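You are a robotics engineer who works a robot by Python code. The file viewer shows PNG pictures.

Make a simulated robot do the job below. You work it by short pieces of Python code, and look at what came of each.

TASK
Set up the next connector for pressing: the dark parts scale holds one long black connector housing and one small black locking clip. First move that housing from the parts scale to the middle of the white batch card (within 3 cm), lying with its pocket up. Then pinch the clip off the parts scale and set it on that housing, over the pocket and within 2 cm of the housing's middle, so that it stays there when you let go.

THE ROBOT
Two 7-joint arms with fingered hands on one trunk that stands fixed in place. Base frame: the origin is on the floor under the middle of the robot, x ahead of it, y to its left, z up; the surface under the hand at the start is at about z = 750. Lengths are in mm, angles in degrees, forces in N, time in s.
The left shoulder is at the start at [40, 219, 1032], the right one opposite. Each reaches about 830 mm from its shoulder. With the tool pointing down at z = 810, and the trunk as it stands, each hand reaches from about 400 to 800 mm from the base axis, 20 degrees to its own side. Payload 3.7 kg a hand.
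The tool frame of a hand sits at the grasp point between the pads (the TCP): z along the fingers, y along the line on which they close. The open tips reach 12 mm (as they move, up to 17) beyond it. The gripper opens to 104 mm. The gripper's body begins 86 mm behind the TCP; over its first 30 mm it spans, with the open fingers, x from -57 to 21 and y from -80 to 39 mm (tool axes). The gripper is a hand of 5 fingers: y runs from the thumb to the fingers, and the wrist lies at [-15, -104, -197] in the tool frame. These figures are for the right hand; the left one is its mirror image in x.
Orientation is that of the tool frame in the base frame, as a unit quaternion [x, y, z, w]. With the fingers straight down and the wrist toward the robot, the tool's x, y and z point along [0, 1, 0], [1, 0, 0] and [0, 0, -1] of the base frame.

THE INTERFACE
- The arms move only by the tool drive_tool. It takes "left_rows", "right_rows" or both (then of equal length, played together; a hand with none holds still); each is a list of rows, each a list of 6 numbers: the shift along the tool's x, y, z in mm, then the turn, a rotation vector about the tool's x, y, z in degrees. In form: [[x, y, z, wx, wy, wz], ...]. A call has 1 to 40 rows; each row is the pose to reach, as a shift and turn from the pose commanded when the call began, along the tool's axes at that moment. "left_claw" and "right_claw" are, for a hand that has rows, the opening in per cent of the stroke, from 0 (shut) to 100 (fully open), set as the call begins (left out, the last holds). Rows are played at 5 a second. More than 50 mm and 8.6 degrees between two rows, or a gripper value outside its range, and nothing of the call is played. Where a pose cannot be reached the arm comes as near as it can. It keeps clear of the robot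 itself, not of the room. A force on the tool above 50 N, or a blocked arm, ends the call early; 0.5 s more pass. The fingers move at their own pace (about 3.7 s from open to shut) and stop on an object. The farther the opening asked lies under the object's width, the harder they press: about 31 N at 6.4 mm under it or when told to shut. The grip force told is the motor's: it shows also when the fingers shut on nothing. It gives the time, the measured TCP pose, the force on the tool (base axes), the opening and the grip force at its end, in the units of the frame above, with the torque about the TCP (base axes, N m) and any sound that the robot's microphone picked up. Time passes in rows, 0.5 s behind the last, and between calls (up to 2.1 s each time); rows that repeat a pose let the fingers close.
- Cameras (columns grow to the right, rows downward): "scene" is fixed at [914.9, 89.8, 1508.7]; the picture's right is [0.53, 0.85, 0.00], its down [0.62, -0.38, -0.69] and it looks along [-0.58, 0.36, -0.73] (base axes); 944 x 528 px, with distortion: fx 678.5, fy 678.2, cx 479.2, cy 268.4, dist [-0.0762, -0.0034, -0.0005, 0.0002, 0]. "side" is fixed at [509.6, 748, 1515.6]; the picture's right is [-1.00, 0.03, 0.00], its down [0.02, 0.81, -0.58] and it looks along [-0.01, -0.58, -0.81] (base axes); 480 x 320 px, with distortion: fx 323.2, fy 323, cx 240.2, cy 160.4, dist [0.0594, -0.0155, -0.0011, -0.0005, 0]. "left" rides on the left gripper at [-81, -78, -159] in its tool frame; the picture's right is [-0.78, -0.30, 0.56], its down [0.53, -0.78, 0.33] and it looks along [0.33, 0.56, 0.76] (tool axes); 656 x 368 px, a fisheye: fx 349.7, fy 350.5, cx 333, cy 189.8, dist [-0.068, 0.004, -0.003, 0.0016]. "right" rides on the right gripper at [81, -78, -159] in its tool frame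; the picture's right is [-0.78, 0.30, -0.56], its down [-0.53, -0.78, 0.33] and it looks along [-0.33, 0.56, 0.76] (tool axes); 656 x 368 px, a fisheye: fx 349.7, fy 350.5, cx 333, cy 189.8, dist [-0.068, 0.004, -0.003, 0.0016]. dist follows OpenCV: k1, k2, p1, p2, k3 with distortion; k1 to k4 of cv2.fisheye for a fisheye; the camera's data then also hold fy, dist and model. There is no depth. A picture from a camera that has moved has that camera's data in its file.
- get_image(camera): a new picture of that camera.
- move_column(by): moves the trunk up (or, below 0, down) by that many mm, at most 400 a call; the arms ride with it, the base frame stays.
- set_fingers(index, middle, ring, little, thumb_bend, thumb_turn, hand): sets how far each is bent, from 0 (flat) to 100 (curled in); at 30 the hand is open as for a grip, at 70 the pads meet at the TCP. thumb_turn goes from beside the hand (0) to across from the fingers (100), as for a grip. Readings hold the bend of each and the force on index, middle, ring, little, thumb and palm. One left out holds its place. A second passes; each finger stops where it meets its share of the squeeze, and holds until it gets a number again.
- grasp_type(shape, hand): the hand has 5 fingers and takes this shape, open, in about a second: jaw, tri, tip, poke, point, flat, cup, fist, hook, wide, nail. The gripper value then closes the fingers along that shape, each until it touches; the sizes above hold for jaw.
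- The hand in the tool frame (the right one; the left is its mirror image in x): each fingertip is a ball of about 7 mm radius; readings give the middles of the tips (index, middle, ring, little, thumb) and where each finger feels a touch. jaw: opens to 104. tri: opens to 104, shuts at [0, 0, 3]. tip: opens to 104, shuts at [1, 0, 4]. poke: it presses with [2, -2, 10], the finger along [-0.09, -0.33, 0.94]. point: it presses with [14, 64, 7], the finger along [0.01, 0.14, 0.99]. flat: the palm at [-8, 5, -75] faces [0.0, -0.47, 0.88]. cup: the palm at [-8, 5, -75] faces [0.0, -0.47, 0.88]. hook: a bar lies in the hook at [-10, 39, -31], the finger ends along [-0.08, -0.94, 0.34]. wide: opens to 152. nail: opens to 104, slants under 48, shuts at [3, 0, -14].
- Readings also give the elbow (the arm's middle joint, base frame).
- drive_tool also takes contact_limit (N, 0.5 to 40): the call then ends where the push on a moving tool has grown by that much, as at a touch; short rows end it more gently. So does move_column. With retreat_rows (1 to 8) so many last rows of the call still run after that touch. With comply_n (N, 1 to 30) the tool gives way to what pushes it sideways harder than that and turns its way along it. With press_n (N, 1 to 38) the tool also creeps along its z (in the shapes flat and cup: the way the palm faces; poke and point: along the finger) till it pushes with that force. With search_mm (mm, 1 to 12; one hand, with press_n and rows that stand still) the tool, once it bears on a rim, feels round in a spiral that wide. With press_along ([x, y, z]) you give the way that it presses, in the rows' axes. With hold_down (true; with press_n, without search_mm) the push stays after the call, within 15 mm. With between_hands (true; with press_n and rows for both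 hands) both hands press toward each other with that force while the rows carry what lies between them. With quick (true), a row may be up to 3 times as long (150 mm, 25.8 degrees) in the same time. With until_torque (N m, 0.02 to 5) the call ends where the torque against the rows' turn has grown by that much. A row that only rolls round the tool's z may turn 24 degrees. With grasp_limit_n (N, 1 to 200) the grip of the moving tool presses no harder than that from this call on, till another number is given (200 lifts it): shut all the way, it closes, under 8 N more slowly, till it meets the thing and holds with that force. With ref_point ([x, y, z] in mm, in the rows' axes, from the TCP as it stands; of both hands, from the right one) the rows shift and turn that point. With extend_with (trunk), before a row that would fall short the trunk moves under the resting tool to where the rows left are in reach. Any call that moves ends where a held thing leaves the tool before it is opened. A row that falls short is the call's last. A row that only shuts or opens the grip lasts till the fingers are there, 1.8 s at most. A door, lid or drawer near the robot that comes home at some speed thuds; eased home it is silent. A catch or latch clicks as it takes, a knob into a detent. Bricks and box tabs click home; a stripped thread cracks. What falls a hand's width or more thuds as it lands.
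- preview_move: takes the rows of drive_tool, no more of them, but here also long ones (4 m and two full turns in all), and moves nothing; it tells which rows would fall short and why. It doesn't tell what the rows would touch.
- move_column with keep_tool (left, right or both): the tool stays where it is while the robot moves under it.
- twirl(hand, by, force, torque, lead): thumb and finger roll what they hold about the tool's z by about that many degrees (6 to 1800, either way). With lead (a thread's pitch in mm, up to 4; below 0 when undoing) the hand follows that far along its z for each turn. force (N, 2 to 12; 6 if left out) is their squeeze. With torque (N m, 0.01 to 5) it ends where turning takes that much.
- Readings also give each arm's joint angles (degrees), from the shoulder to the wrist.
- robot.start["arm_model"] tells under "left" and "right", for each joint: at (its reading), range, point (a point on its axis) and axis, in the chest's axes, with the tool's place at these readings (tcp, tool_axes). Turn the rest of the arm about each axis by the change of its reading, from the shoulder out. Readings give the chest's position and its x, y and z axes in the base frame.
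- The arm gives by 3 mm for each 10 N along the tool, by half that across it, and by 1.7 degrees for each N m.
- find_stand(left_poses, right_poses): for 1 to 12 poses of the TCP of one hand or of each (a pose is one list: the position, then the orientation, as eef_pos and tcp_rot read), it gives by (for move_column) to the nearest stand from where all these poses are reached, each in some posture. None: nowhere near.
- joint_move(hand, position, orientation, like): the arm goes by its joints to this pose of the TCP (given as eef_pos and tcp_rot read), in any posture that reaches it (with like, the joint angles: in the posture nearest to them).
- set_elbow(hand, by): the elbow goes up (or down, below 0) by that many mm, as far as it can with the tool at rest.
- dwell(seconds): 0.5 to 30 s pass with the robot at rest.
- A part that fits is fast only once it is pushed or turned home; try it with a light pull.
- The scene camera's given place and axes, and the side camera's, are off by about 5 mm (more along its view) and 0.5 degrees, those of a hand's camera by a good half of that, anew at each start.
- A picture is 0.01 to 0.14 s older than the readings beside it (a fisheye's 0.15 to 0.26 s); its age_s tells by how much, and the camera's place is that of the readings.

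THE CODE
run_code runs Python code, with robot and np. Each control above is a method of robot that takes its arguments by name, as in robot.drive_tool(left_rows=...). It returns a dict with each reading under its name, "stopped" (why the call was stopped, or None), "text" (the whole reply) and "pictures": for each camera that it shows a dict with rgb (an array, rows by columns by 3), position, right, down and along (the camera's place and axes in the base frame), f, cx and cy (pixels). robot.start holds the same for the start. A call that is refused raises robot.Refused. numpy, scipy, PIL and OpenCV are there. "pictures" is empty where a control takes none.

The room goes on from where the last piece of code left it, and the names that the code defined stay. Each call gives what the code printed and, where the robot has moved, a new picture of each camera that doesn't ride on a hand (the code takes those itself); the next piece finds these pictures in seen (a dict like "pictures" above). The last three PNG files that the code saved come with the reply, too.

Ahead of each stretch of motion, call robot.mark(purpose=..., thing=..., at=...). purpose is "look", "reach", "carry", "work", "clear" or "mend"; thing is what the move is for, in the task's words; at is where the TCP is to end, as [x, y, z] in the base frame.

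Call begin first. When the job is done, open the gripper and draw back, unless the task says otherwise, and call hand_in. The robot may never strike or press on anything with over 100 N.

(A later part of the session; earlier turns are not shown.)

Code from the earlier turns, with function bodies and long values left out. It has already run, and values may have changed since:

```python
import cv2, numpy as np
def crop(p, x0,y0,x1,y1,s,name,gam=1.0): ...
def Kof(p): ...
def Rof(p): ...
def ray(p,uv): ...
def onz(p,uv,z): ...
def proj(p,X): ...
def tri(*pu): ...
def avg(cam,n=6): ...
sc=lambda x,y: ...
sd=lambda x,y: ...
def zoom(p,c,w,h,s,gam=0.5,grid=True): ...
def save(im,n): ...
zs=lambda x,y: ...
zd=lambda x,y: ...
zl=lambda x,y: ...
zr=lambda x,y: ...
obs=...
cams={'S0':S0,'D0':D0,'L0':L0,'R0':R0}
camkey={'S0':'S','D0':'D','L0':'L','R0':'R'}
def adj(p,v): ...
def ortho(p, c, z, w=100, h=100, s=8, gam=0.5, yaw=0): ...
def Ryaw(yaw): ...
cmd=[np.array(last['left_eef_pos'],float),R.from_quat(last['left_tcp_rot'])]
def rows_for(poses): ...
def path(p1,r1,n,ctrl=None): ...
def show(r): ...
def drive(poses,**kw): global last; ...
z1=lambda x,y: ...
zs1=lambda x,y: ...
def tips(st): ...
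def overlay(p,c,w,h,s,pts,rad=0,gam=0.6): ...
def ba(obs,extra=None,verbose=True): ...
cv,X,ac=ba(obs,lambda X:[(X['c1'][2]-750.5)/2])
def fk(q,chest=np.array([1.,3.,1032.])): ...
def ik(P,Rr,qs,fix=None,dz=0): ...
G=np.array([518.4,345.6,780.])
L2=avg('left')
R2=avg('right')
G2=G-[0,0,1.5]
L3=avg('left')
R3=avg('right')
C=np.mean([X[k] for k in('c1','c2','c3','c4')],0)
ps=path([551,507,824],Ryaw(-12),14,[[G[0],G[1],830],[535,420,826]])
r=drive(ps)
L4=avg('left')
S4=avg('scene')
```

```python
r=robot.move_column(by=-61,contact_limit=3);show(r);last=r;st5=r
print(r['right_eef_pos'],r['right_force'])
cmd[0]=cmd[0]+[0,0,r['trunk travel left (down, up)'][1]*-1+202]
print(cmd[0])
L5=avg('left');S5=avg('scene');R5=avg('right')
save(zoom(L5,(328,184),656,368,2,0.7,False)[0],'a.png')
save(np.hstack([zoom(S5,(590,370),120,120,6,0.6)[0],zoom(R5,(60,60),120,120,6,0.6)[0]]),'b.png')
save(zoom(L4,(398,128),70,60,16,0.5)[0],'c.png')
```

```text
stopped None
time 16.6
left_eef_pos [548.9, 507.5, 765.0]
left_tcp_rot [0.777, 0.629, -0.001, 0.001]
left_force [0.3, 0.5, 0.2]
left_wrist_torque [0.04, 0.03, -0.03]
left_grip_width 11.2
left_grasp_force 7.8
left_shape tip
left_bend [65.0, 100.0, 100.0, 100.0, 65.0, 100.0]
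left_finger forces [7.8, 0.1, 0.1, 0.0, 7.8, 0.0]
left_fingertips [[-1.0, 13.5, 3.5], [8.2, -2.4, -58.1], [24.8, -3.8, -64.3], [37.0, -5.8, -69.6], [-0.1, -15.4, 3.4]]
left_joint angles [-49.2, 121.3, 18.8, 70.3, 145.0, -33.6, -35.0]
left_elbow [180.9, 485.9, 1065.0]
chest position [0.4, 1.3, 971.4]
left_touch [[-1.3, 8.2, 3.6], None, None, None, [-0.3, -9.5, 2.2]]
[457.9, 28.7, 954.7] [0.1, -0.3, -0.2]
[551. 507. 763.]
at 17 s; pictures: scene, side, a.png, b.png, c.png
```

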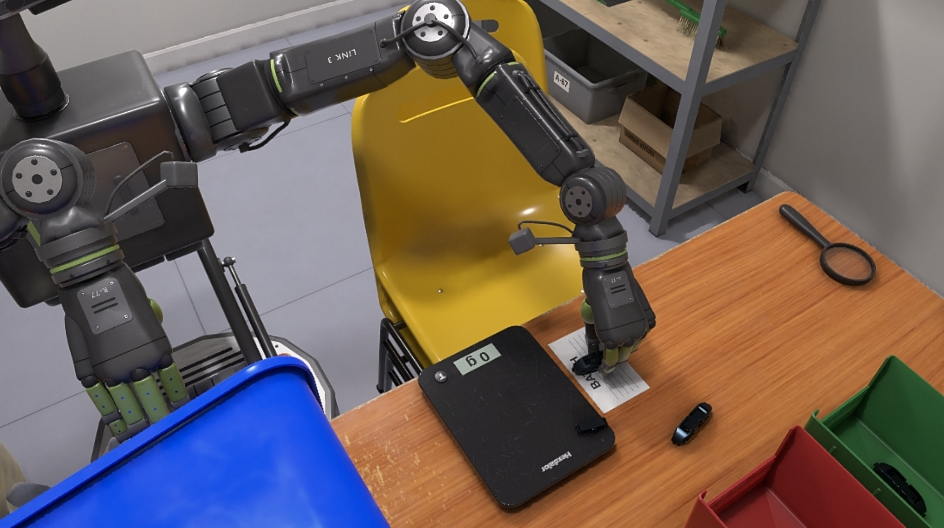

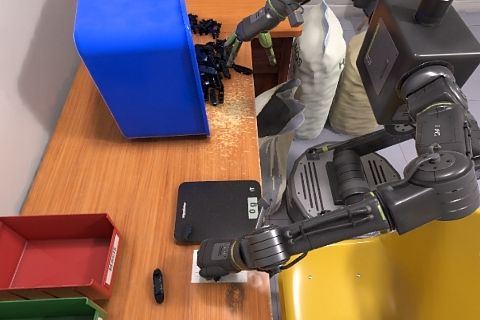

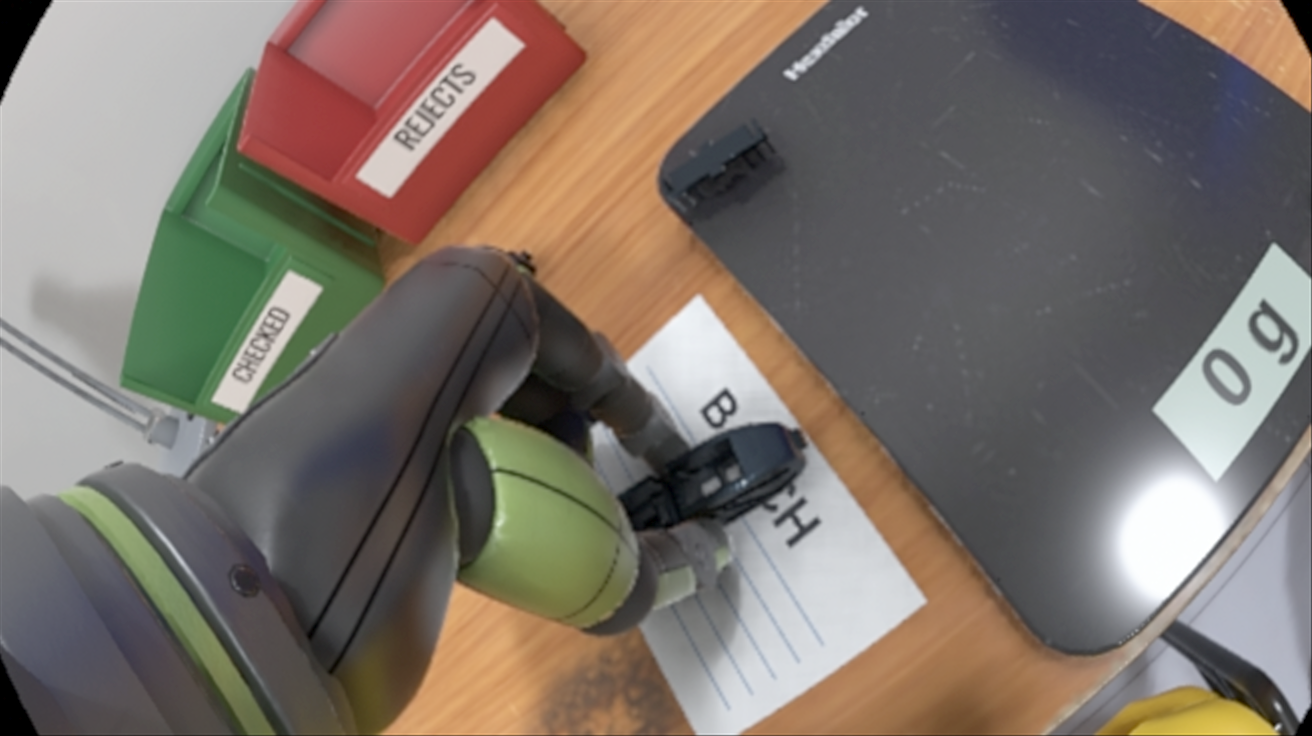

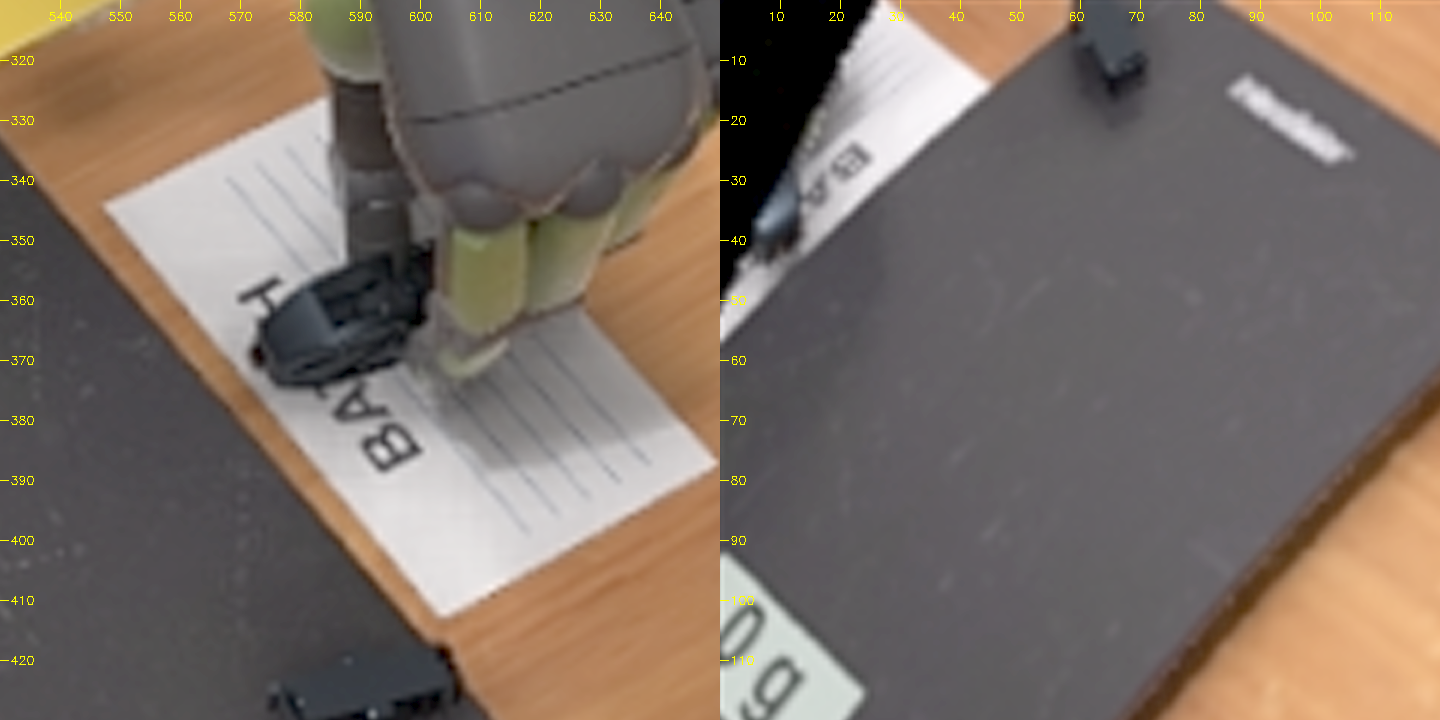

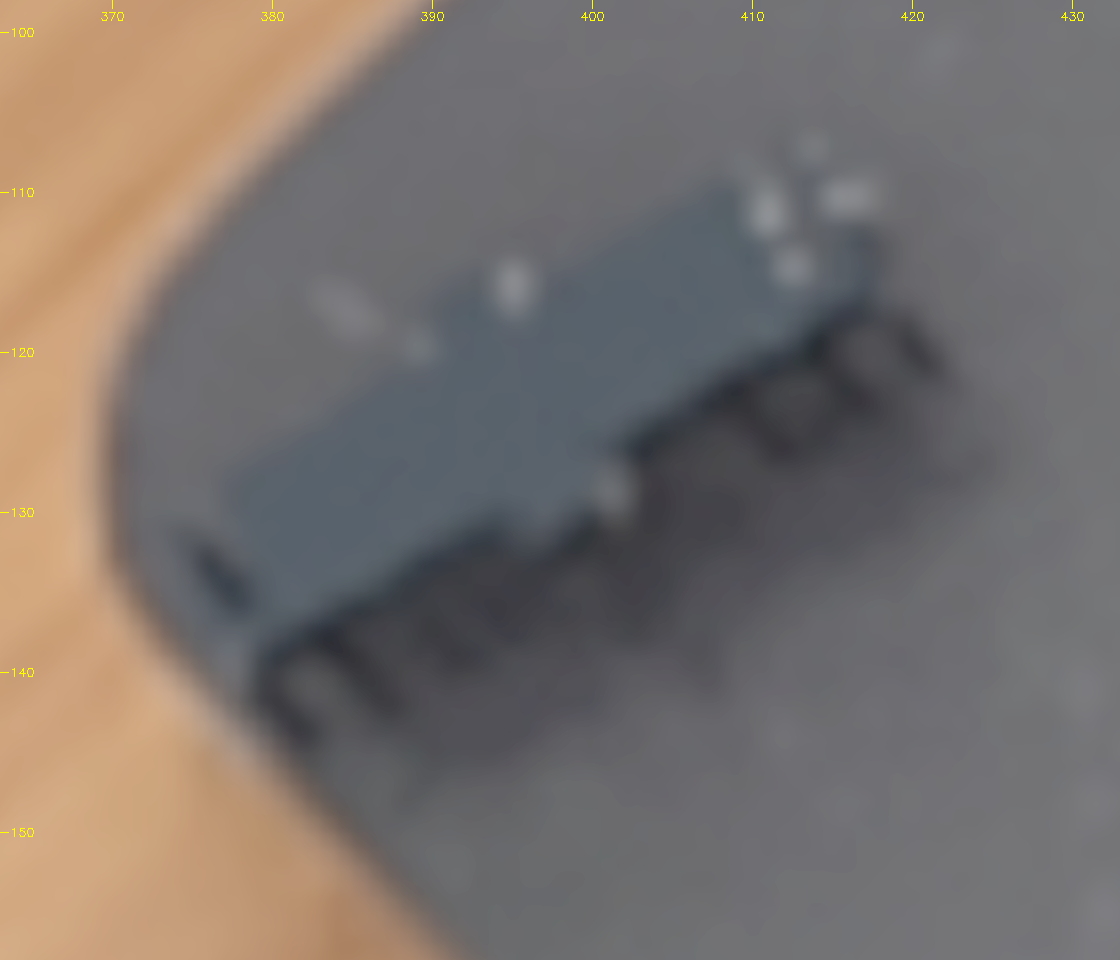

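```python
r=drive([(cmd[0]-[0,0,d],cmd[1]) for d in (0.8,1.6,2.0,2.0,2.0)],contact_limit=2.5);st6=r
if r['stopped'] or r['left_force'][2]>0.8:
    robot.mark(purpose='clear',thing='connector housing',at=[550,507,805])
    r=drive([(cmd[0],cmd[1])]*3,left_claw=30)
L6=avg('left');S6=avg('scene');st7=r
save(zoom(L5,(360,82),70,60,16,0.5)[0],'a.png')
save(zoom(L6,(370,240),220,200,6,0.6)[0],'b.png')
```

```text
stopped None
time 17.8
left_eef_pos [550.9, 507.6, 763.7]
left_tcp_rot [0.777, 0.629, -0.001, 0.001]
left_force [-0.3, 0.4, 0.9]
left_wrist_torque [-0.02, -0.03, -0.01]
left_grip_width 11.2
left_grasp_force 7.9
left_shape tip
left_bend [65.0, 100.0, 100.0, 100.0, 65.0, 100.0]
left_finger forces [8.6, 0.0, 0.0, 0.0, 7.8, 0.0]
left_fingertips [[-1.0, 13.5, 3.5], [8.2, -2.4, -58.1], [24.8, -3.8, -64.3], [37.0, -5.8, -69.6], [-0.1, -15.4, 3.4]]
left_joint angles [-49.6, 121.3, 19.0, 70.1, 145.1, -33.6, -35.1]
left_elbow [181.2, 485.5, 1067.4]
chest position [0.4, 1.2, 971.4]
left_mean force [-0.24, 0.07, 0.93]
left_touch [[-1.1, 8.5, 5.6], None, None, None, [0.2, -9.1, 3.5]]
right_mean force [0.38, -0.21, -0.14]
left joints allow a turn about the tool's z of [30.0, -30.0]
stopped None
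time 19.5
left_eef_pos [550.5, 507.3, 763.6]
left_tcp_rot [0.777, 0.629, 0.0, 0.002]
left_force [0.8, -0.8, 2.8]
left_wrist_torque [0.0, -0.06, -0.01]
left_grip_width 30.0
left_grasp_force 0.1
left_shape tip
left_bend [57.0, 93.0, 95.0, 96.0, 58.0, 100.0]
left_finger forces [1.6, 0.0, 0.1, 0.1, 0.0, 0.0]
left_fingertips [[0.2, 22.9, 4.0], [8.1, -3.7, -47.2], [25.4, -7.4, -56.6], [35.5, -8.2, -61.7], [-0.1, -23.1, 3.5]]
left_joint angles [-49.5, 121.2, 19.0, 70.3, 145.0, -33.4, -35.1]
left_elbow [181.2, 485.5, 1067.4]
chest position [0.4, 1.0, 971.4]
left_mean force [-0.04, -0.05, 1.14]
left_touch [[-3.2, 25.6, 12.6], None, None, None, None]
right_mean force [0.15, 0.1, 0.23]
left joints allow a turn about the tool's z of [30.0, -30.0]
at 20 s; pictures: scene, side, a.png, b.png
```

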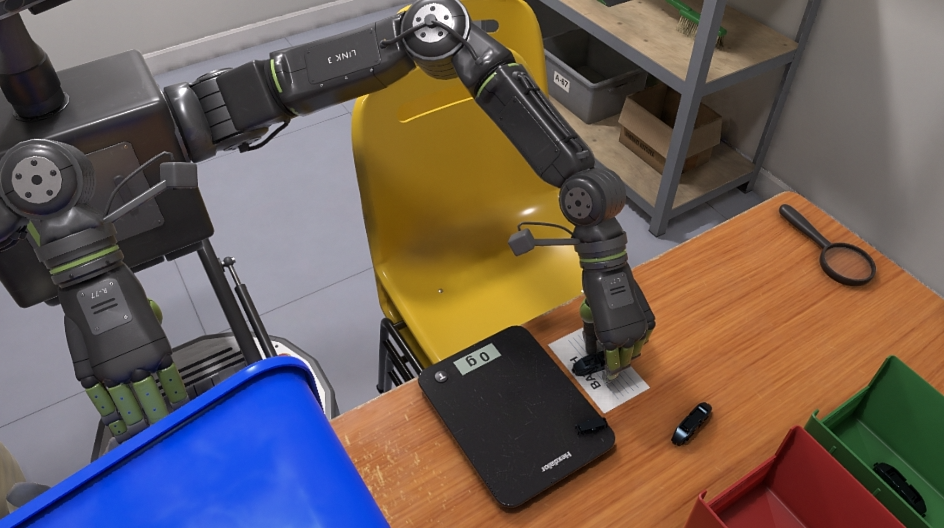

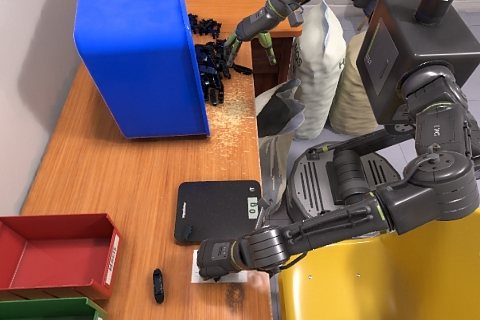

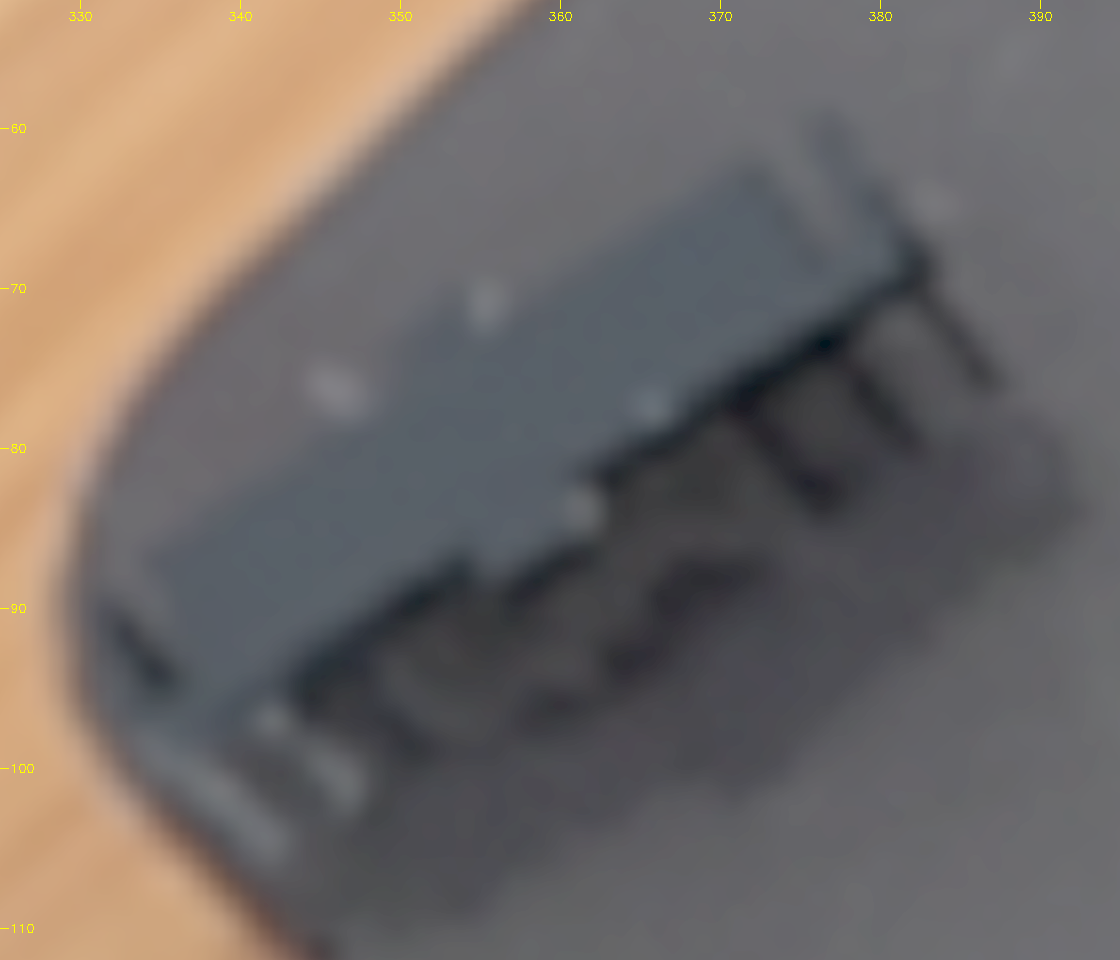

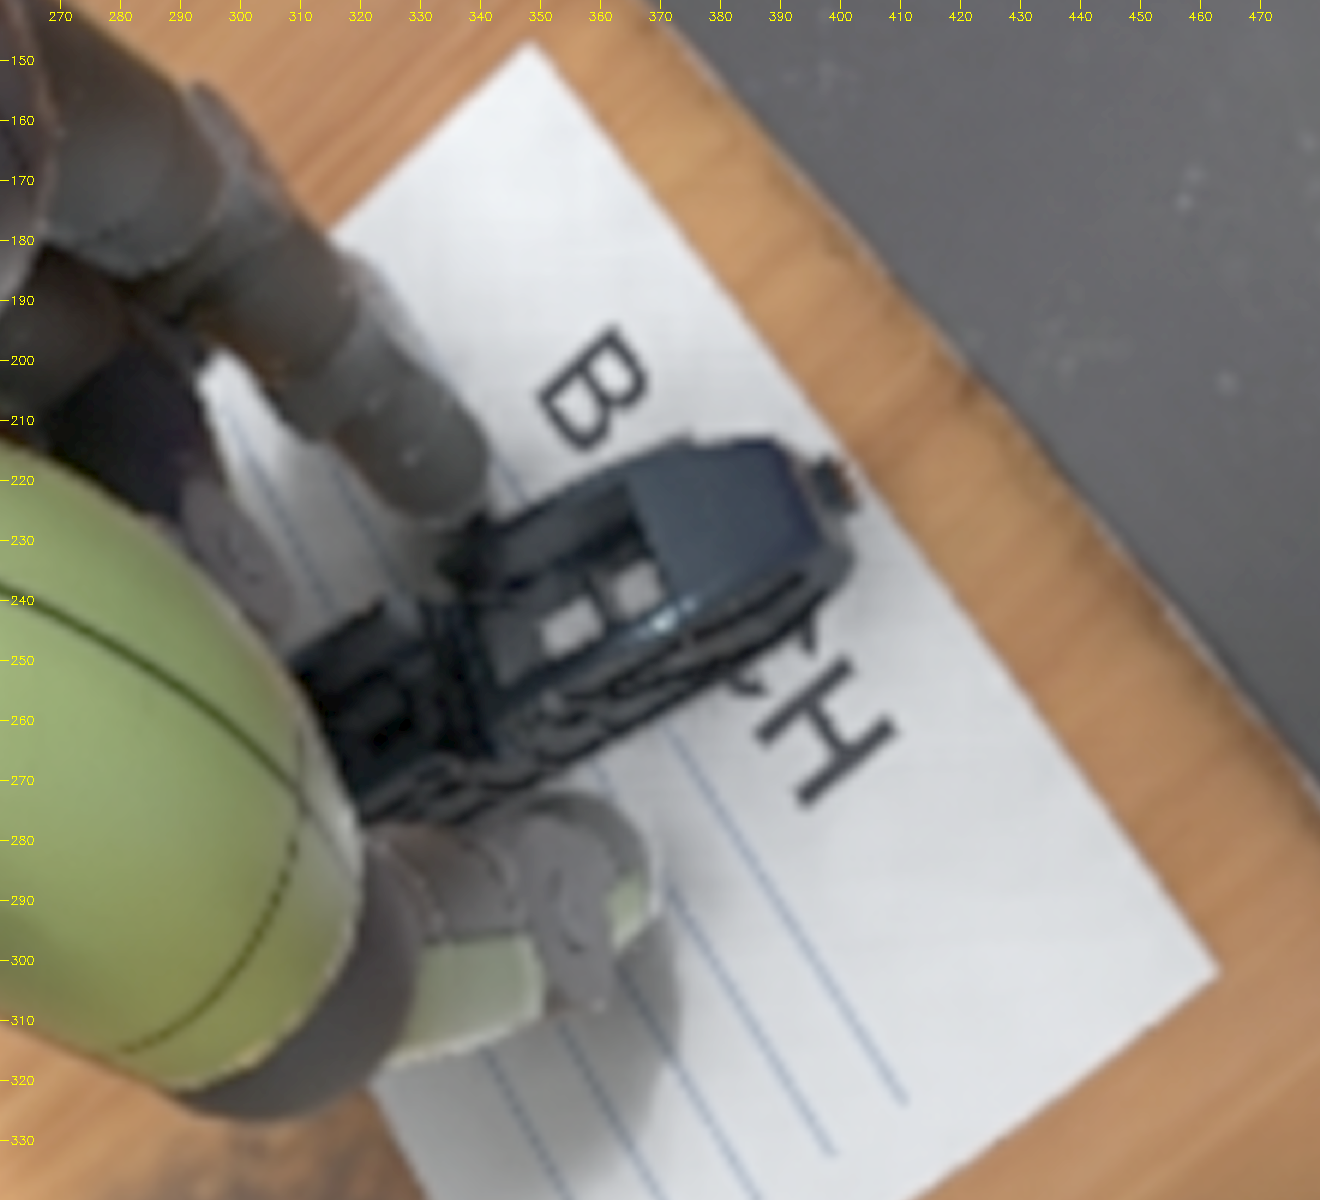

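```python
def corner(p,u0,win=4):
    g=cv2.cvtColor(p['rgb'],cv2.COLOR_RGB2BGR)[:,:,0]
    c=np.array([[u0]],np.float32);cv2.cornerSubPix(g,c,(win,win),(1,1),(3,40,0.01));return tuple(map(float,c[0,0]))
for n,p in(('L2',L2),('L4',L4),('L5',L5),('L6',L6)):cams[n]=p;camkey[n]='L'
tiles=[]
for n,ks in(('L2',['l3','l4']),('L4',['c1','c3','c4','l1','l3','l4']),('L5',['c1','c4','l1','l4']),('L6',['c1','c4','l1','l4'])):
    for k in ks:
        u0=proj(adj(cams[n],cv['L']),X[k])[0];u=corner(cams[n],u0,6);print(n,k,u0,np.array(u)-u0);obs[k][n]=u
        im,(x0,y0,s)=zoom(cams[n],u,20,20,8,1,False);cv2.circle(im,(int((u[0]-x0)*s),int((u[1]-y0)*s)),2,(255,0,0),-1);tiles.append(im)
save(np.vstack([np.hstack(tiles[:8]),np.hstack(tiles[8:])]),'a.png')
obs['cm']={'S0':(591.4,424.3),'L4':(363+533/16,98+410/16),'L5':(325+505/16,52+440/16),'R0':obs['cm']['R0'],'D0':obs['cm']['D0']}
cv,X,ac=ba(obs,lambda X:[(X['c1'][2]-750.8)/1])
rowsI=[]
for z in (X['cm'][2],X['cm'][2]+1.5):
    c=onz(ac['S0'],obs['cm']['S0'],z)
    rowsI.append(np.hstack([ortho(ac[k],c,z,34,54,10,yaw=72) for k in('S0','L4','L5','R0')]))
save(np.vstack(rowsI),'b.png')
```

```text
L2 l3 [461.53 245.3 ] [-2.93  0.92]
L2 l4 [417.68 245.21] [-0.85  1.16]
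L4 c1 [388.99 179.65] [-1.53 -0.91]
Traceback (most recent call last):
  File "code17", line 9, in <module>
    u0=proj(adj(cams[n],cv['L']),X[k])[0];u=corner(cams[n],u0,6);print(n,k,u0,np.array(u)-u0);obs[k][n]=u
                                            ~~~~~~^^^^^^^^^^^^^^
  File "code17", line 4, in corner
    c=np.array([[u0]],np.float32);cv2.cornerSubPix(g,c,(win,win),(1,1),(3,40,0.01));return tuple(map(float,c[0,0]))
                                  ~~~~~~~~~~~~~~~~^^^^^^^^^^^^^^^^^^^^^^^^^^^^^^^^^
cv2.error: OpenCV(4.12.0) /io/opencv/modules/imgproc/src/cornersubpix.cpp:99: error: (-215:Assertion failed) Rect(0, 0, src.cols, src.rows).contains(cT) in function 'cornerSubPix'
at 20 s; pictures: none, as the robot has not moved
```

```python
tiles=[]
for n,ks in(('L2',['l3','l4']),('L4',['c1','c4','l1','l3','l4']),('L5',['c1','c4','l1','l4']),('L6',['c1','c4','l1','l4']),('L1',['l3'])):
    for k in ks:
        u0=proj(adj(cams[n],cv['L']),X[k])[0];u=corner(cams[n],u0,6);print(n,k,u0,np.array(u)-u0);obs[k][n]=u
        im,(x0,y0,s)=zoom(cams[n],u,20,20,8,1,False);cv2.circle(im,(int((u[0]-x0)*s),int((u[1]-y0)*s)),2,(255,0,0),-1);tiles.append(im)
save(np.vstack([np.hstack(tiles[:8]),np.hstack(tiles[8:])]),'a.png')
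obs['cm']={'S0':(591.4,424.3),'L4':(363+533/16,98+410/16),'L5':(325+505/16,52+440/16),'R0':obs['cm']['R0'],'D0':obs['cm']['D0']}
cv,X,ac=ba(obs,lambda X:[(X['c1'][2]-750.8)/1])
rowsI=[]
for z in (X['cm'][2],X['cm'][2]+1.5):
    c=onz(ac['S0'],obs['cm']['S0'],z)
    rowsI.append(np.hstack([ortho(ac[k],c,z,34,54,10,yaw=72) for k in('S0','L4','L5','R0')]))
save(np.vstack(rowsI),'b.png')
```

```text
L2 l3 [461.53 245.3 ] [-2.93  0.92]
L2 l4 [417.68 245.21] [-0.85  1.16]
L4 c1 [388.99 179.65] [-1.53 -0.91]
L4 c4 [485.06 305.93] [-2.6  -1.46]
L4 l1 [568.99 235.33] [-0.64 -1.79]
L4 l3 [644.94 193.41] [-1.47 -0.63]
L4 l4 [621.66 168.46] [-1.07 -0.58]
L5 c1 [350.74 146.35] [-1.5   0.35]
L5 c4 [467.94 300.93] [-4.44 -0.39]
L5 l1 [578.1  204.02] [-2.32  0.45]
L5 l4 [638.46 119.45] [-1.86  1.43]
L6 c1 [347.37 147.37] [ 0.91 -0.46]
L6 c4 [464.04 303.24] [-0.85 -1.39]
L6 l1 [575.68 205.81] [ 0.87 -0.94]
L6 l4 [637.34 120.17] [0.33 0.49]
L1 l3 [536.31 183.34] [-0.81  0.53]
cost 40.546092587761194 110
S [-0.9   0.63  7.72 -0.26  0.19 -0.07]
D [ 1.08  1.64  2.52 -0.26  0.21  0.26]
L [ 0.42  2.51 -2.29  0.03 -0.14 -0.31]
R [-0.89 -0.83 -1.58  0.05 -0.09  0.11]
c1 [612.13 467.7  749.89]
c2 [613.95 544.24 749.96]
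c3 [486.33 547.14 749.83]
c4 [485.16 470.7  749.83]
l1 [476.98 399.53 766.9 ]
l2 [451.89 400.09 766.89]
l3 [452.58 338.93 766.88]
l4 [476.91 339.06 766.68]
logo [640.54 369.95 766.81]
btn [464.29 314.28 768.35]
hm [557.28 388.82 782.89]
cm [626.22 432.12 775.57]
p1 [501.97 328.49 784.91]
p2 [495.61 339.27 783.91]
p3 [534.12 363.64 785.36]
p4 [540.59 353.36 785.64]
at 20 s; pictures: a.png, b.png
```

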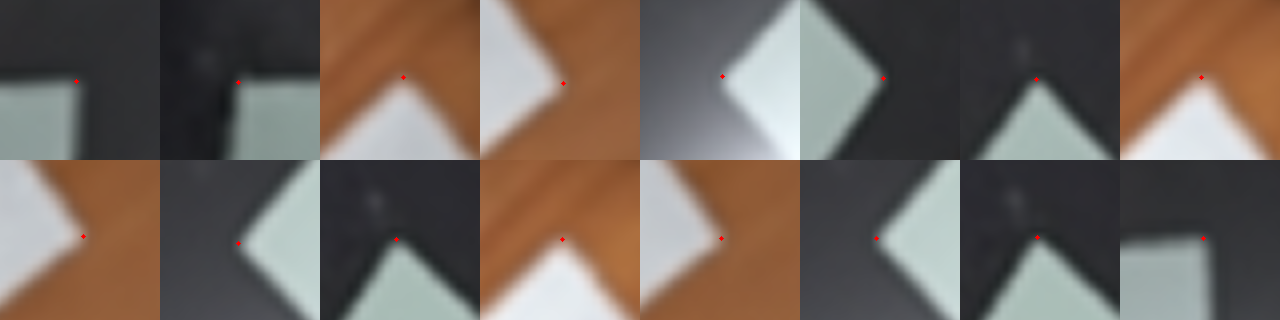

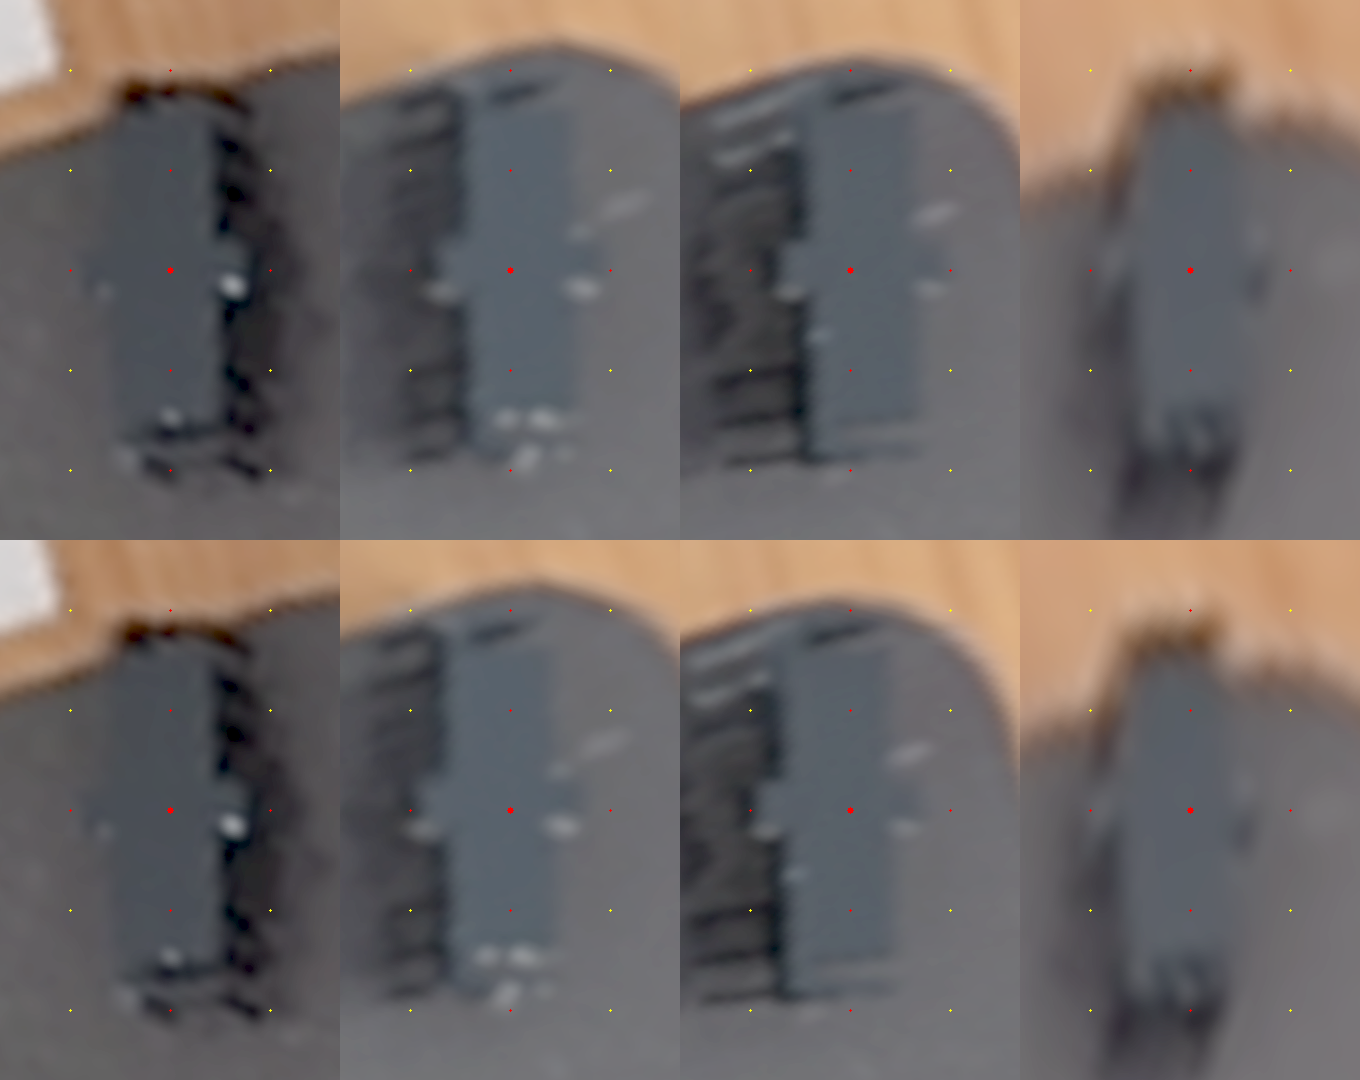

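```python
cmd[0]=np.array([550.3,507.4,763.0])   # re-tie the tracked aim to where the tool really is
K=X['cm'].copy();YK=-18.5
KG=K+Ryaw(YK).apply([0.5,0.7,0]);print(KG)
ps=path([KG[0],KG[1],796],Ryaw(YK),12,[[550.3,507.4,815],[555,503,820],[KG[0],KG[1],822]])
for p,_ in ps:print(p)
t=robot.preview_move(left_rows=rows_for(ps+[([KG[0],KG[1],779],Ryaw(YK))]))['text'];print(t)
if t.startswith('every'):
    robot.mark(purpose='reach',thing='locking clip',at=[float(KG[0]),float(KG[1]),780.5])
    r=drive(ps);st8=r
    L8=avg('left');S8=avg('scene');D8=avg('side');R8=avg('right')
    save(zoom(L8,(328,184),656,368,2,0.7,False)[0],'a.png')
```

```text
[627.04 432.37 775.57]
[550.31 507.39 766.98]
[550.55 507.16 776.93]
[551.82 505.93 789.25]
[555.65 502.21 800.73]
[563.58 494.48 809.33]
[576.04 482.3  814.19]
[591.51 467.17 815.29]
[606.79 452.21 813.1 ]
[618.49 440.75 808.49]
[624.89 434.48 802.82]
[626.88 432.53 797.98]
[627.04 432.37 796.  ]
every row is in reach
left fingertips at the last pose, as now bent (base frame): [[649.0, 425.0, 775.0], [626.0, 441.0, 827.0], [629.0, 458.0, 835.0], [631.0, 469.0, 841.0], [605.0, 440.0, 776.0]]
stopped None
time 22.2
left_eef_pos [626.2, 432.0, 795.0]
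left_tcp_rot [0.811, 0.584, -0.002, 0.0]
left_force [0.7, -0.1, -0.4]
left_wrist_torque [-0.04, 0.01, -0.02]
left_grip_width 32.9
left_grasp_force 0.0
left_shape tip
left_bend [58.0, 93.0, 95.0, 96.0, 58.0, 100.0]
left_finger forces [0.0, 0.0, 0.1, 0.0, 0.0, 0.1]
left_fingertips [[-0.2, 22.0, 2.9], [8.1, -3.7, -47.2], [25.6, -6.8, -54.8], [35.5, -8.2, -61.7], [-0.4, -23.5, 3.1]]
left_joint angles [-62.6, 133.3, 36.1, 56.5, 144.7, -42.0, -33.4]
left_elbow [246.8, 443.1, 1062.3]
chest position [2.1, 1.8, 970.7]
left joints allow a turn about the tool's z of [10.0, -30.0]
at 22 s; pictures: scene, side, a.png
```

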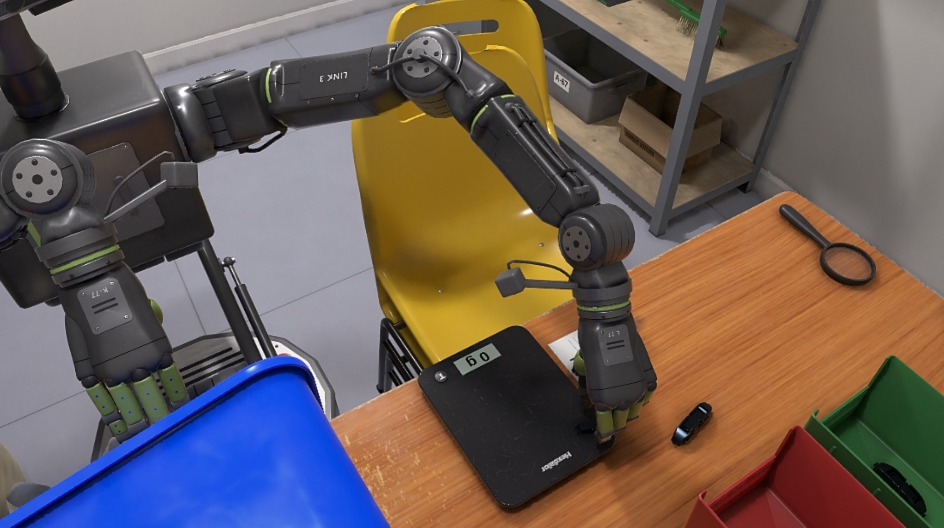

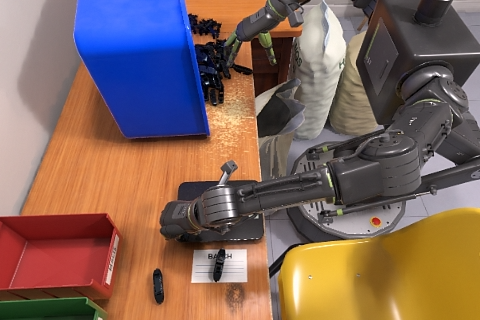

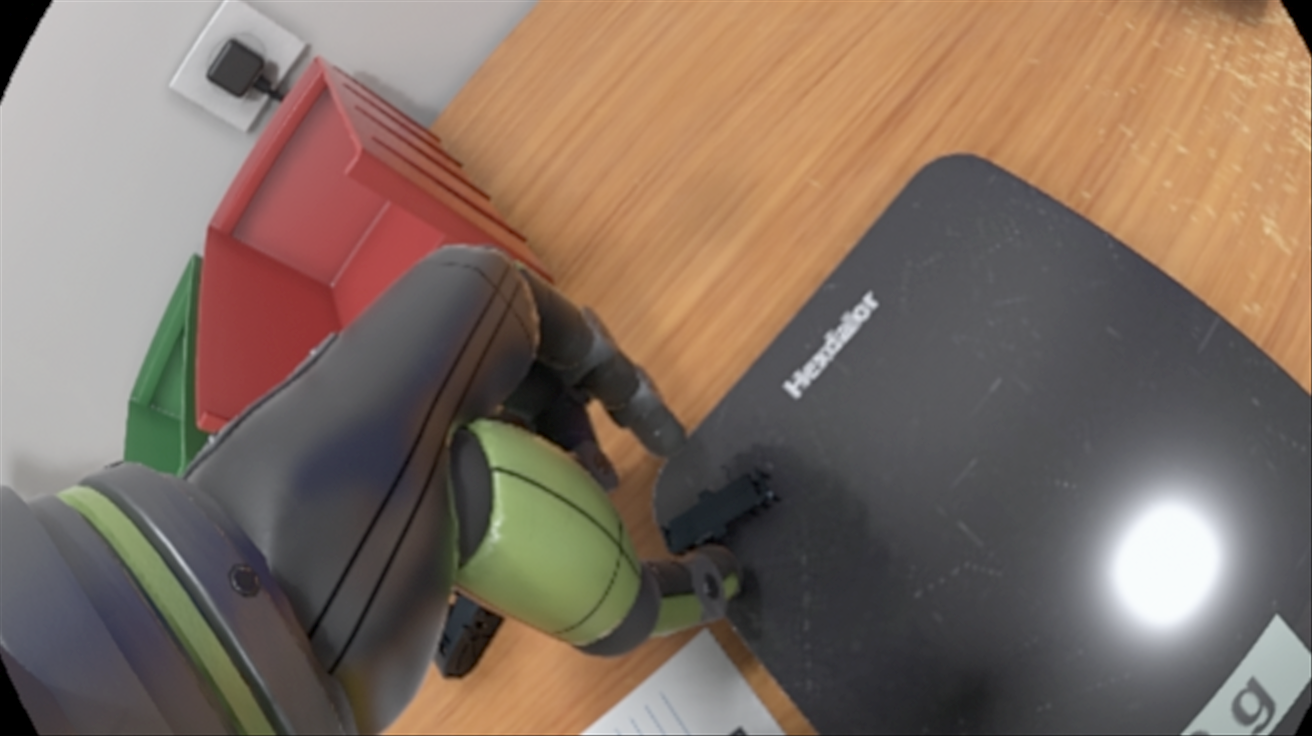

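```python
La8=adj(L8,cv['L'])
print(proj(La8,[X['c1'],X['l4'],X['cm']]),corner(L8,proj(La8,X['c1'])[0],6),corner(L8,proj(La8,X['l4'])[0],6))
tp=tips(st8)[[0,4]];mid=tp.mean(0);print(tp,mid)
save(np.hstack([overlay(La8,(350,255),90,110,9,list(tp)+[np.r_[mid[:2],775.7]],7,0.5),ortho(La8,mid,775.7,44,90,11,yaw=71.5)]),'a.png')
save(np.hstack([overlay(adj(S8,cv['S']),(595,425),60,60,11,list(tp),7,0.5),ortho(adj(D8,cv['D']),[549,507.5],768,60,110,6,yaw=78)]),'b.png')
```

```text
[[352.47 313.5 ]
 [639.43 303.7 ]
 [356.96 256.3 ]] (352.7518005371094, 313.3692626953125) (638.2892456054688, 306.69598388671875)
[[646.99 424.83 792.05]
 [603.78 439.06 791.96]] [625.38 431.95 792.  ]
at 22 s; pictures: a.png, b.png
```

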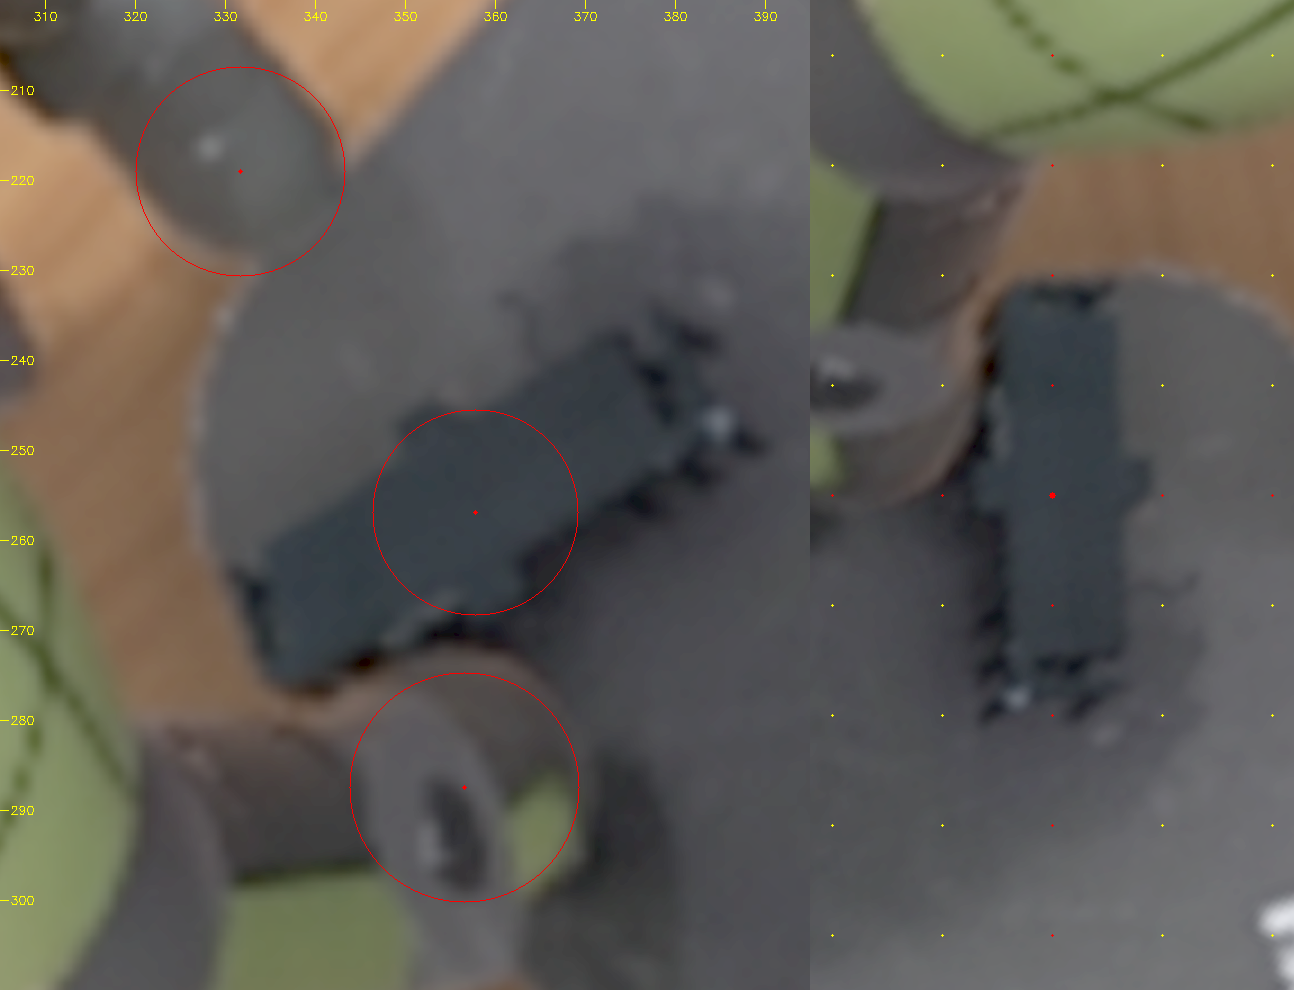

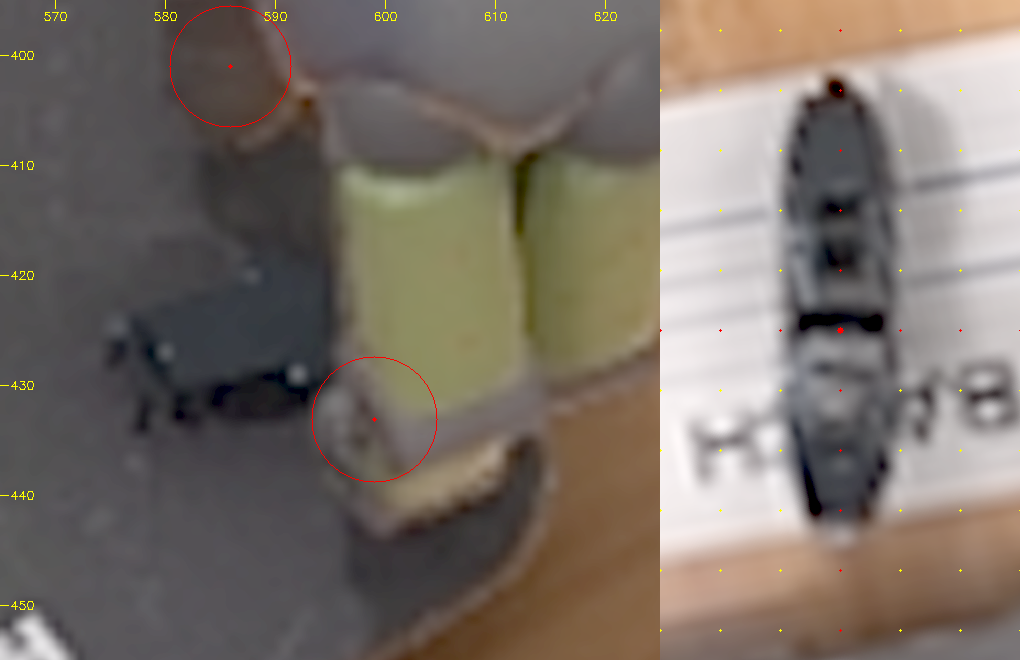

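```python
YK=-17.7
T=cmd[0]+Ryaw(YK).apply([0.9,0.6,14.8])
ps=path(T,Ryaw(YK),7)
r=drive(ps+[ps[-1]]*2,contact_limit=3);st9=r
L9=avg('left');S9=avg('scene');R9=avg('right')
La9=adj(L9,cv['L']);tp=tips(r)[[0,4]];mid=tp.mean(0);print(tp,mid)
save(np.hstack([overlay(La9,(345,250),90,110,9,list(tp),7,0.5),ortho(La9,mid,775.7,44,90,11,yaw=72.3)]),'a.png')
save(np.hstack([zoom(S9,(595,425),60,60,11)[0],zoom(R9,(65,25),60,60,11)[0]]),'b.png')
```

```text
stopped None
time 24.2
left_eef_pos [628.1, 431.9, 780.7]
left_tcp_rot [0.808, 0.59, 0.003, 0.0]
left_force [-0.4, 0.0, 0.2]
left_wrist_torque [0.01, 0.04, 0.04]
left_grip_width 32.9
left_grasp_force 0.1
left_shape tip
left_bend [58.0, 93.0, 95.0, 96.0, 58.0, 100.0]
left_finger forces [0.0, 0.0, 0.1, 0.1, 0.6, 0.0]
left_fingertips [[-0.2, 22.0, 2.9], [8.1, -3.7, -47.2], [25.6, -6.8, -54.8], [35.5, -8.2, -61.7], [-0.4, -23.5, 3.1]]
left_joint angles [-64.0, 132.9, 36.0, 57.5, 144.3, -39.2, -32.8]
left_elbow [251.6, 448.0, 1055.0]
chest position [2.1, 1.7, 970.7]
left_mean force [0.13, 0.24, 0.67]
left_touch [None, None, None, None, [-1.9, -27.2, 12.1]]
right_mean force [-0.24, 0.33, 0.14]
left joints allow a turn about the tool's z of [10.0, -30.0]
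[[649.01 425.02 777.88]
 [605.61 438.69 777.52]] [627.31 431.85 777.7 ]
at 24 s; pictures: scene, side, a.png, b.png
```

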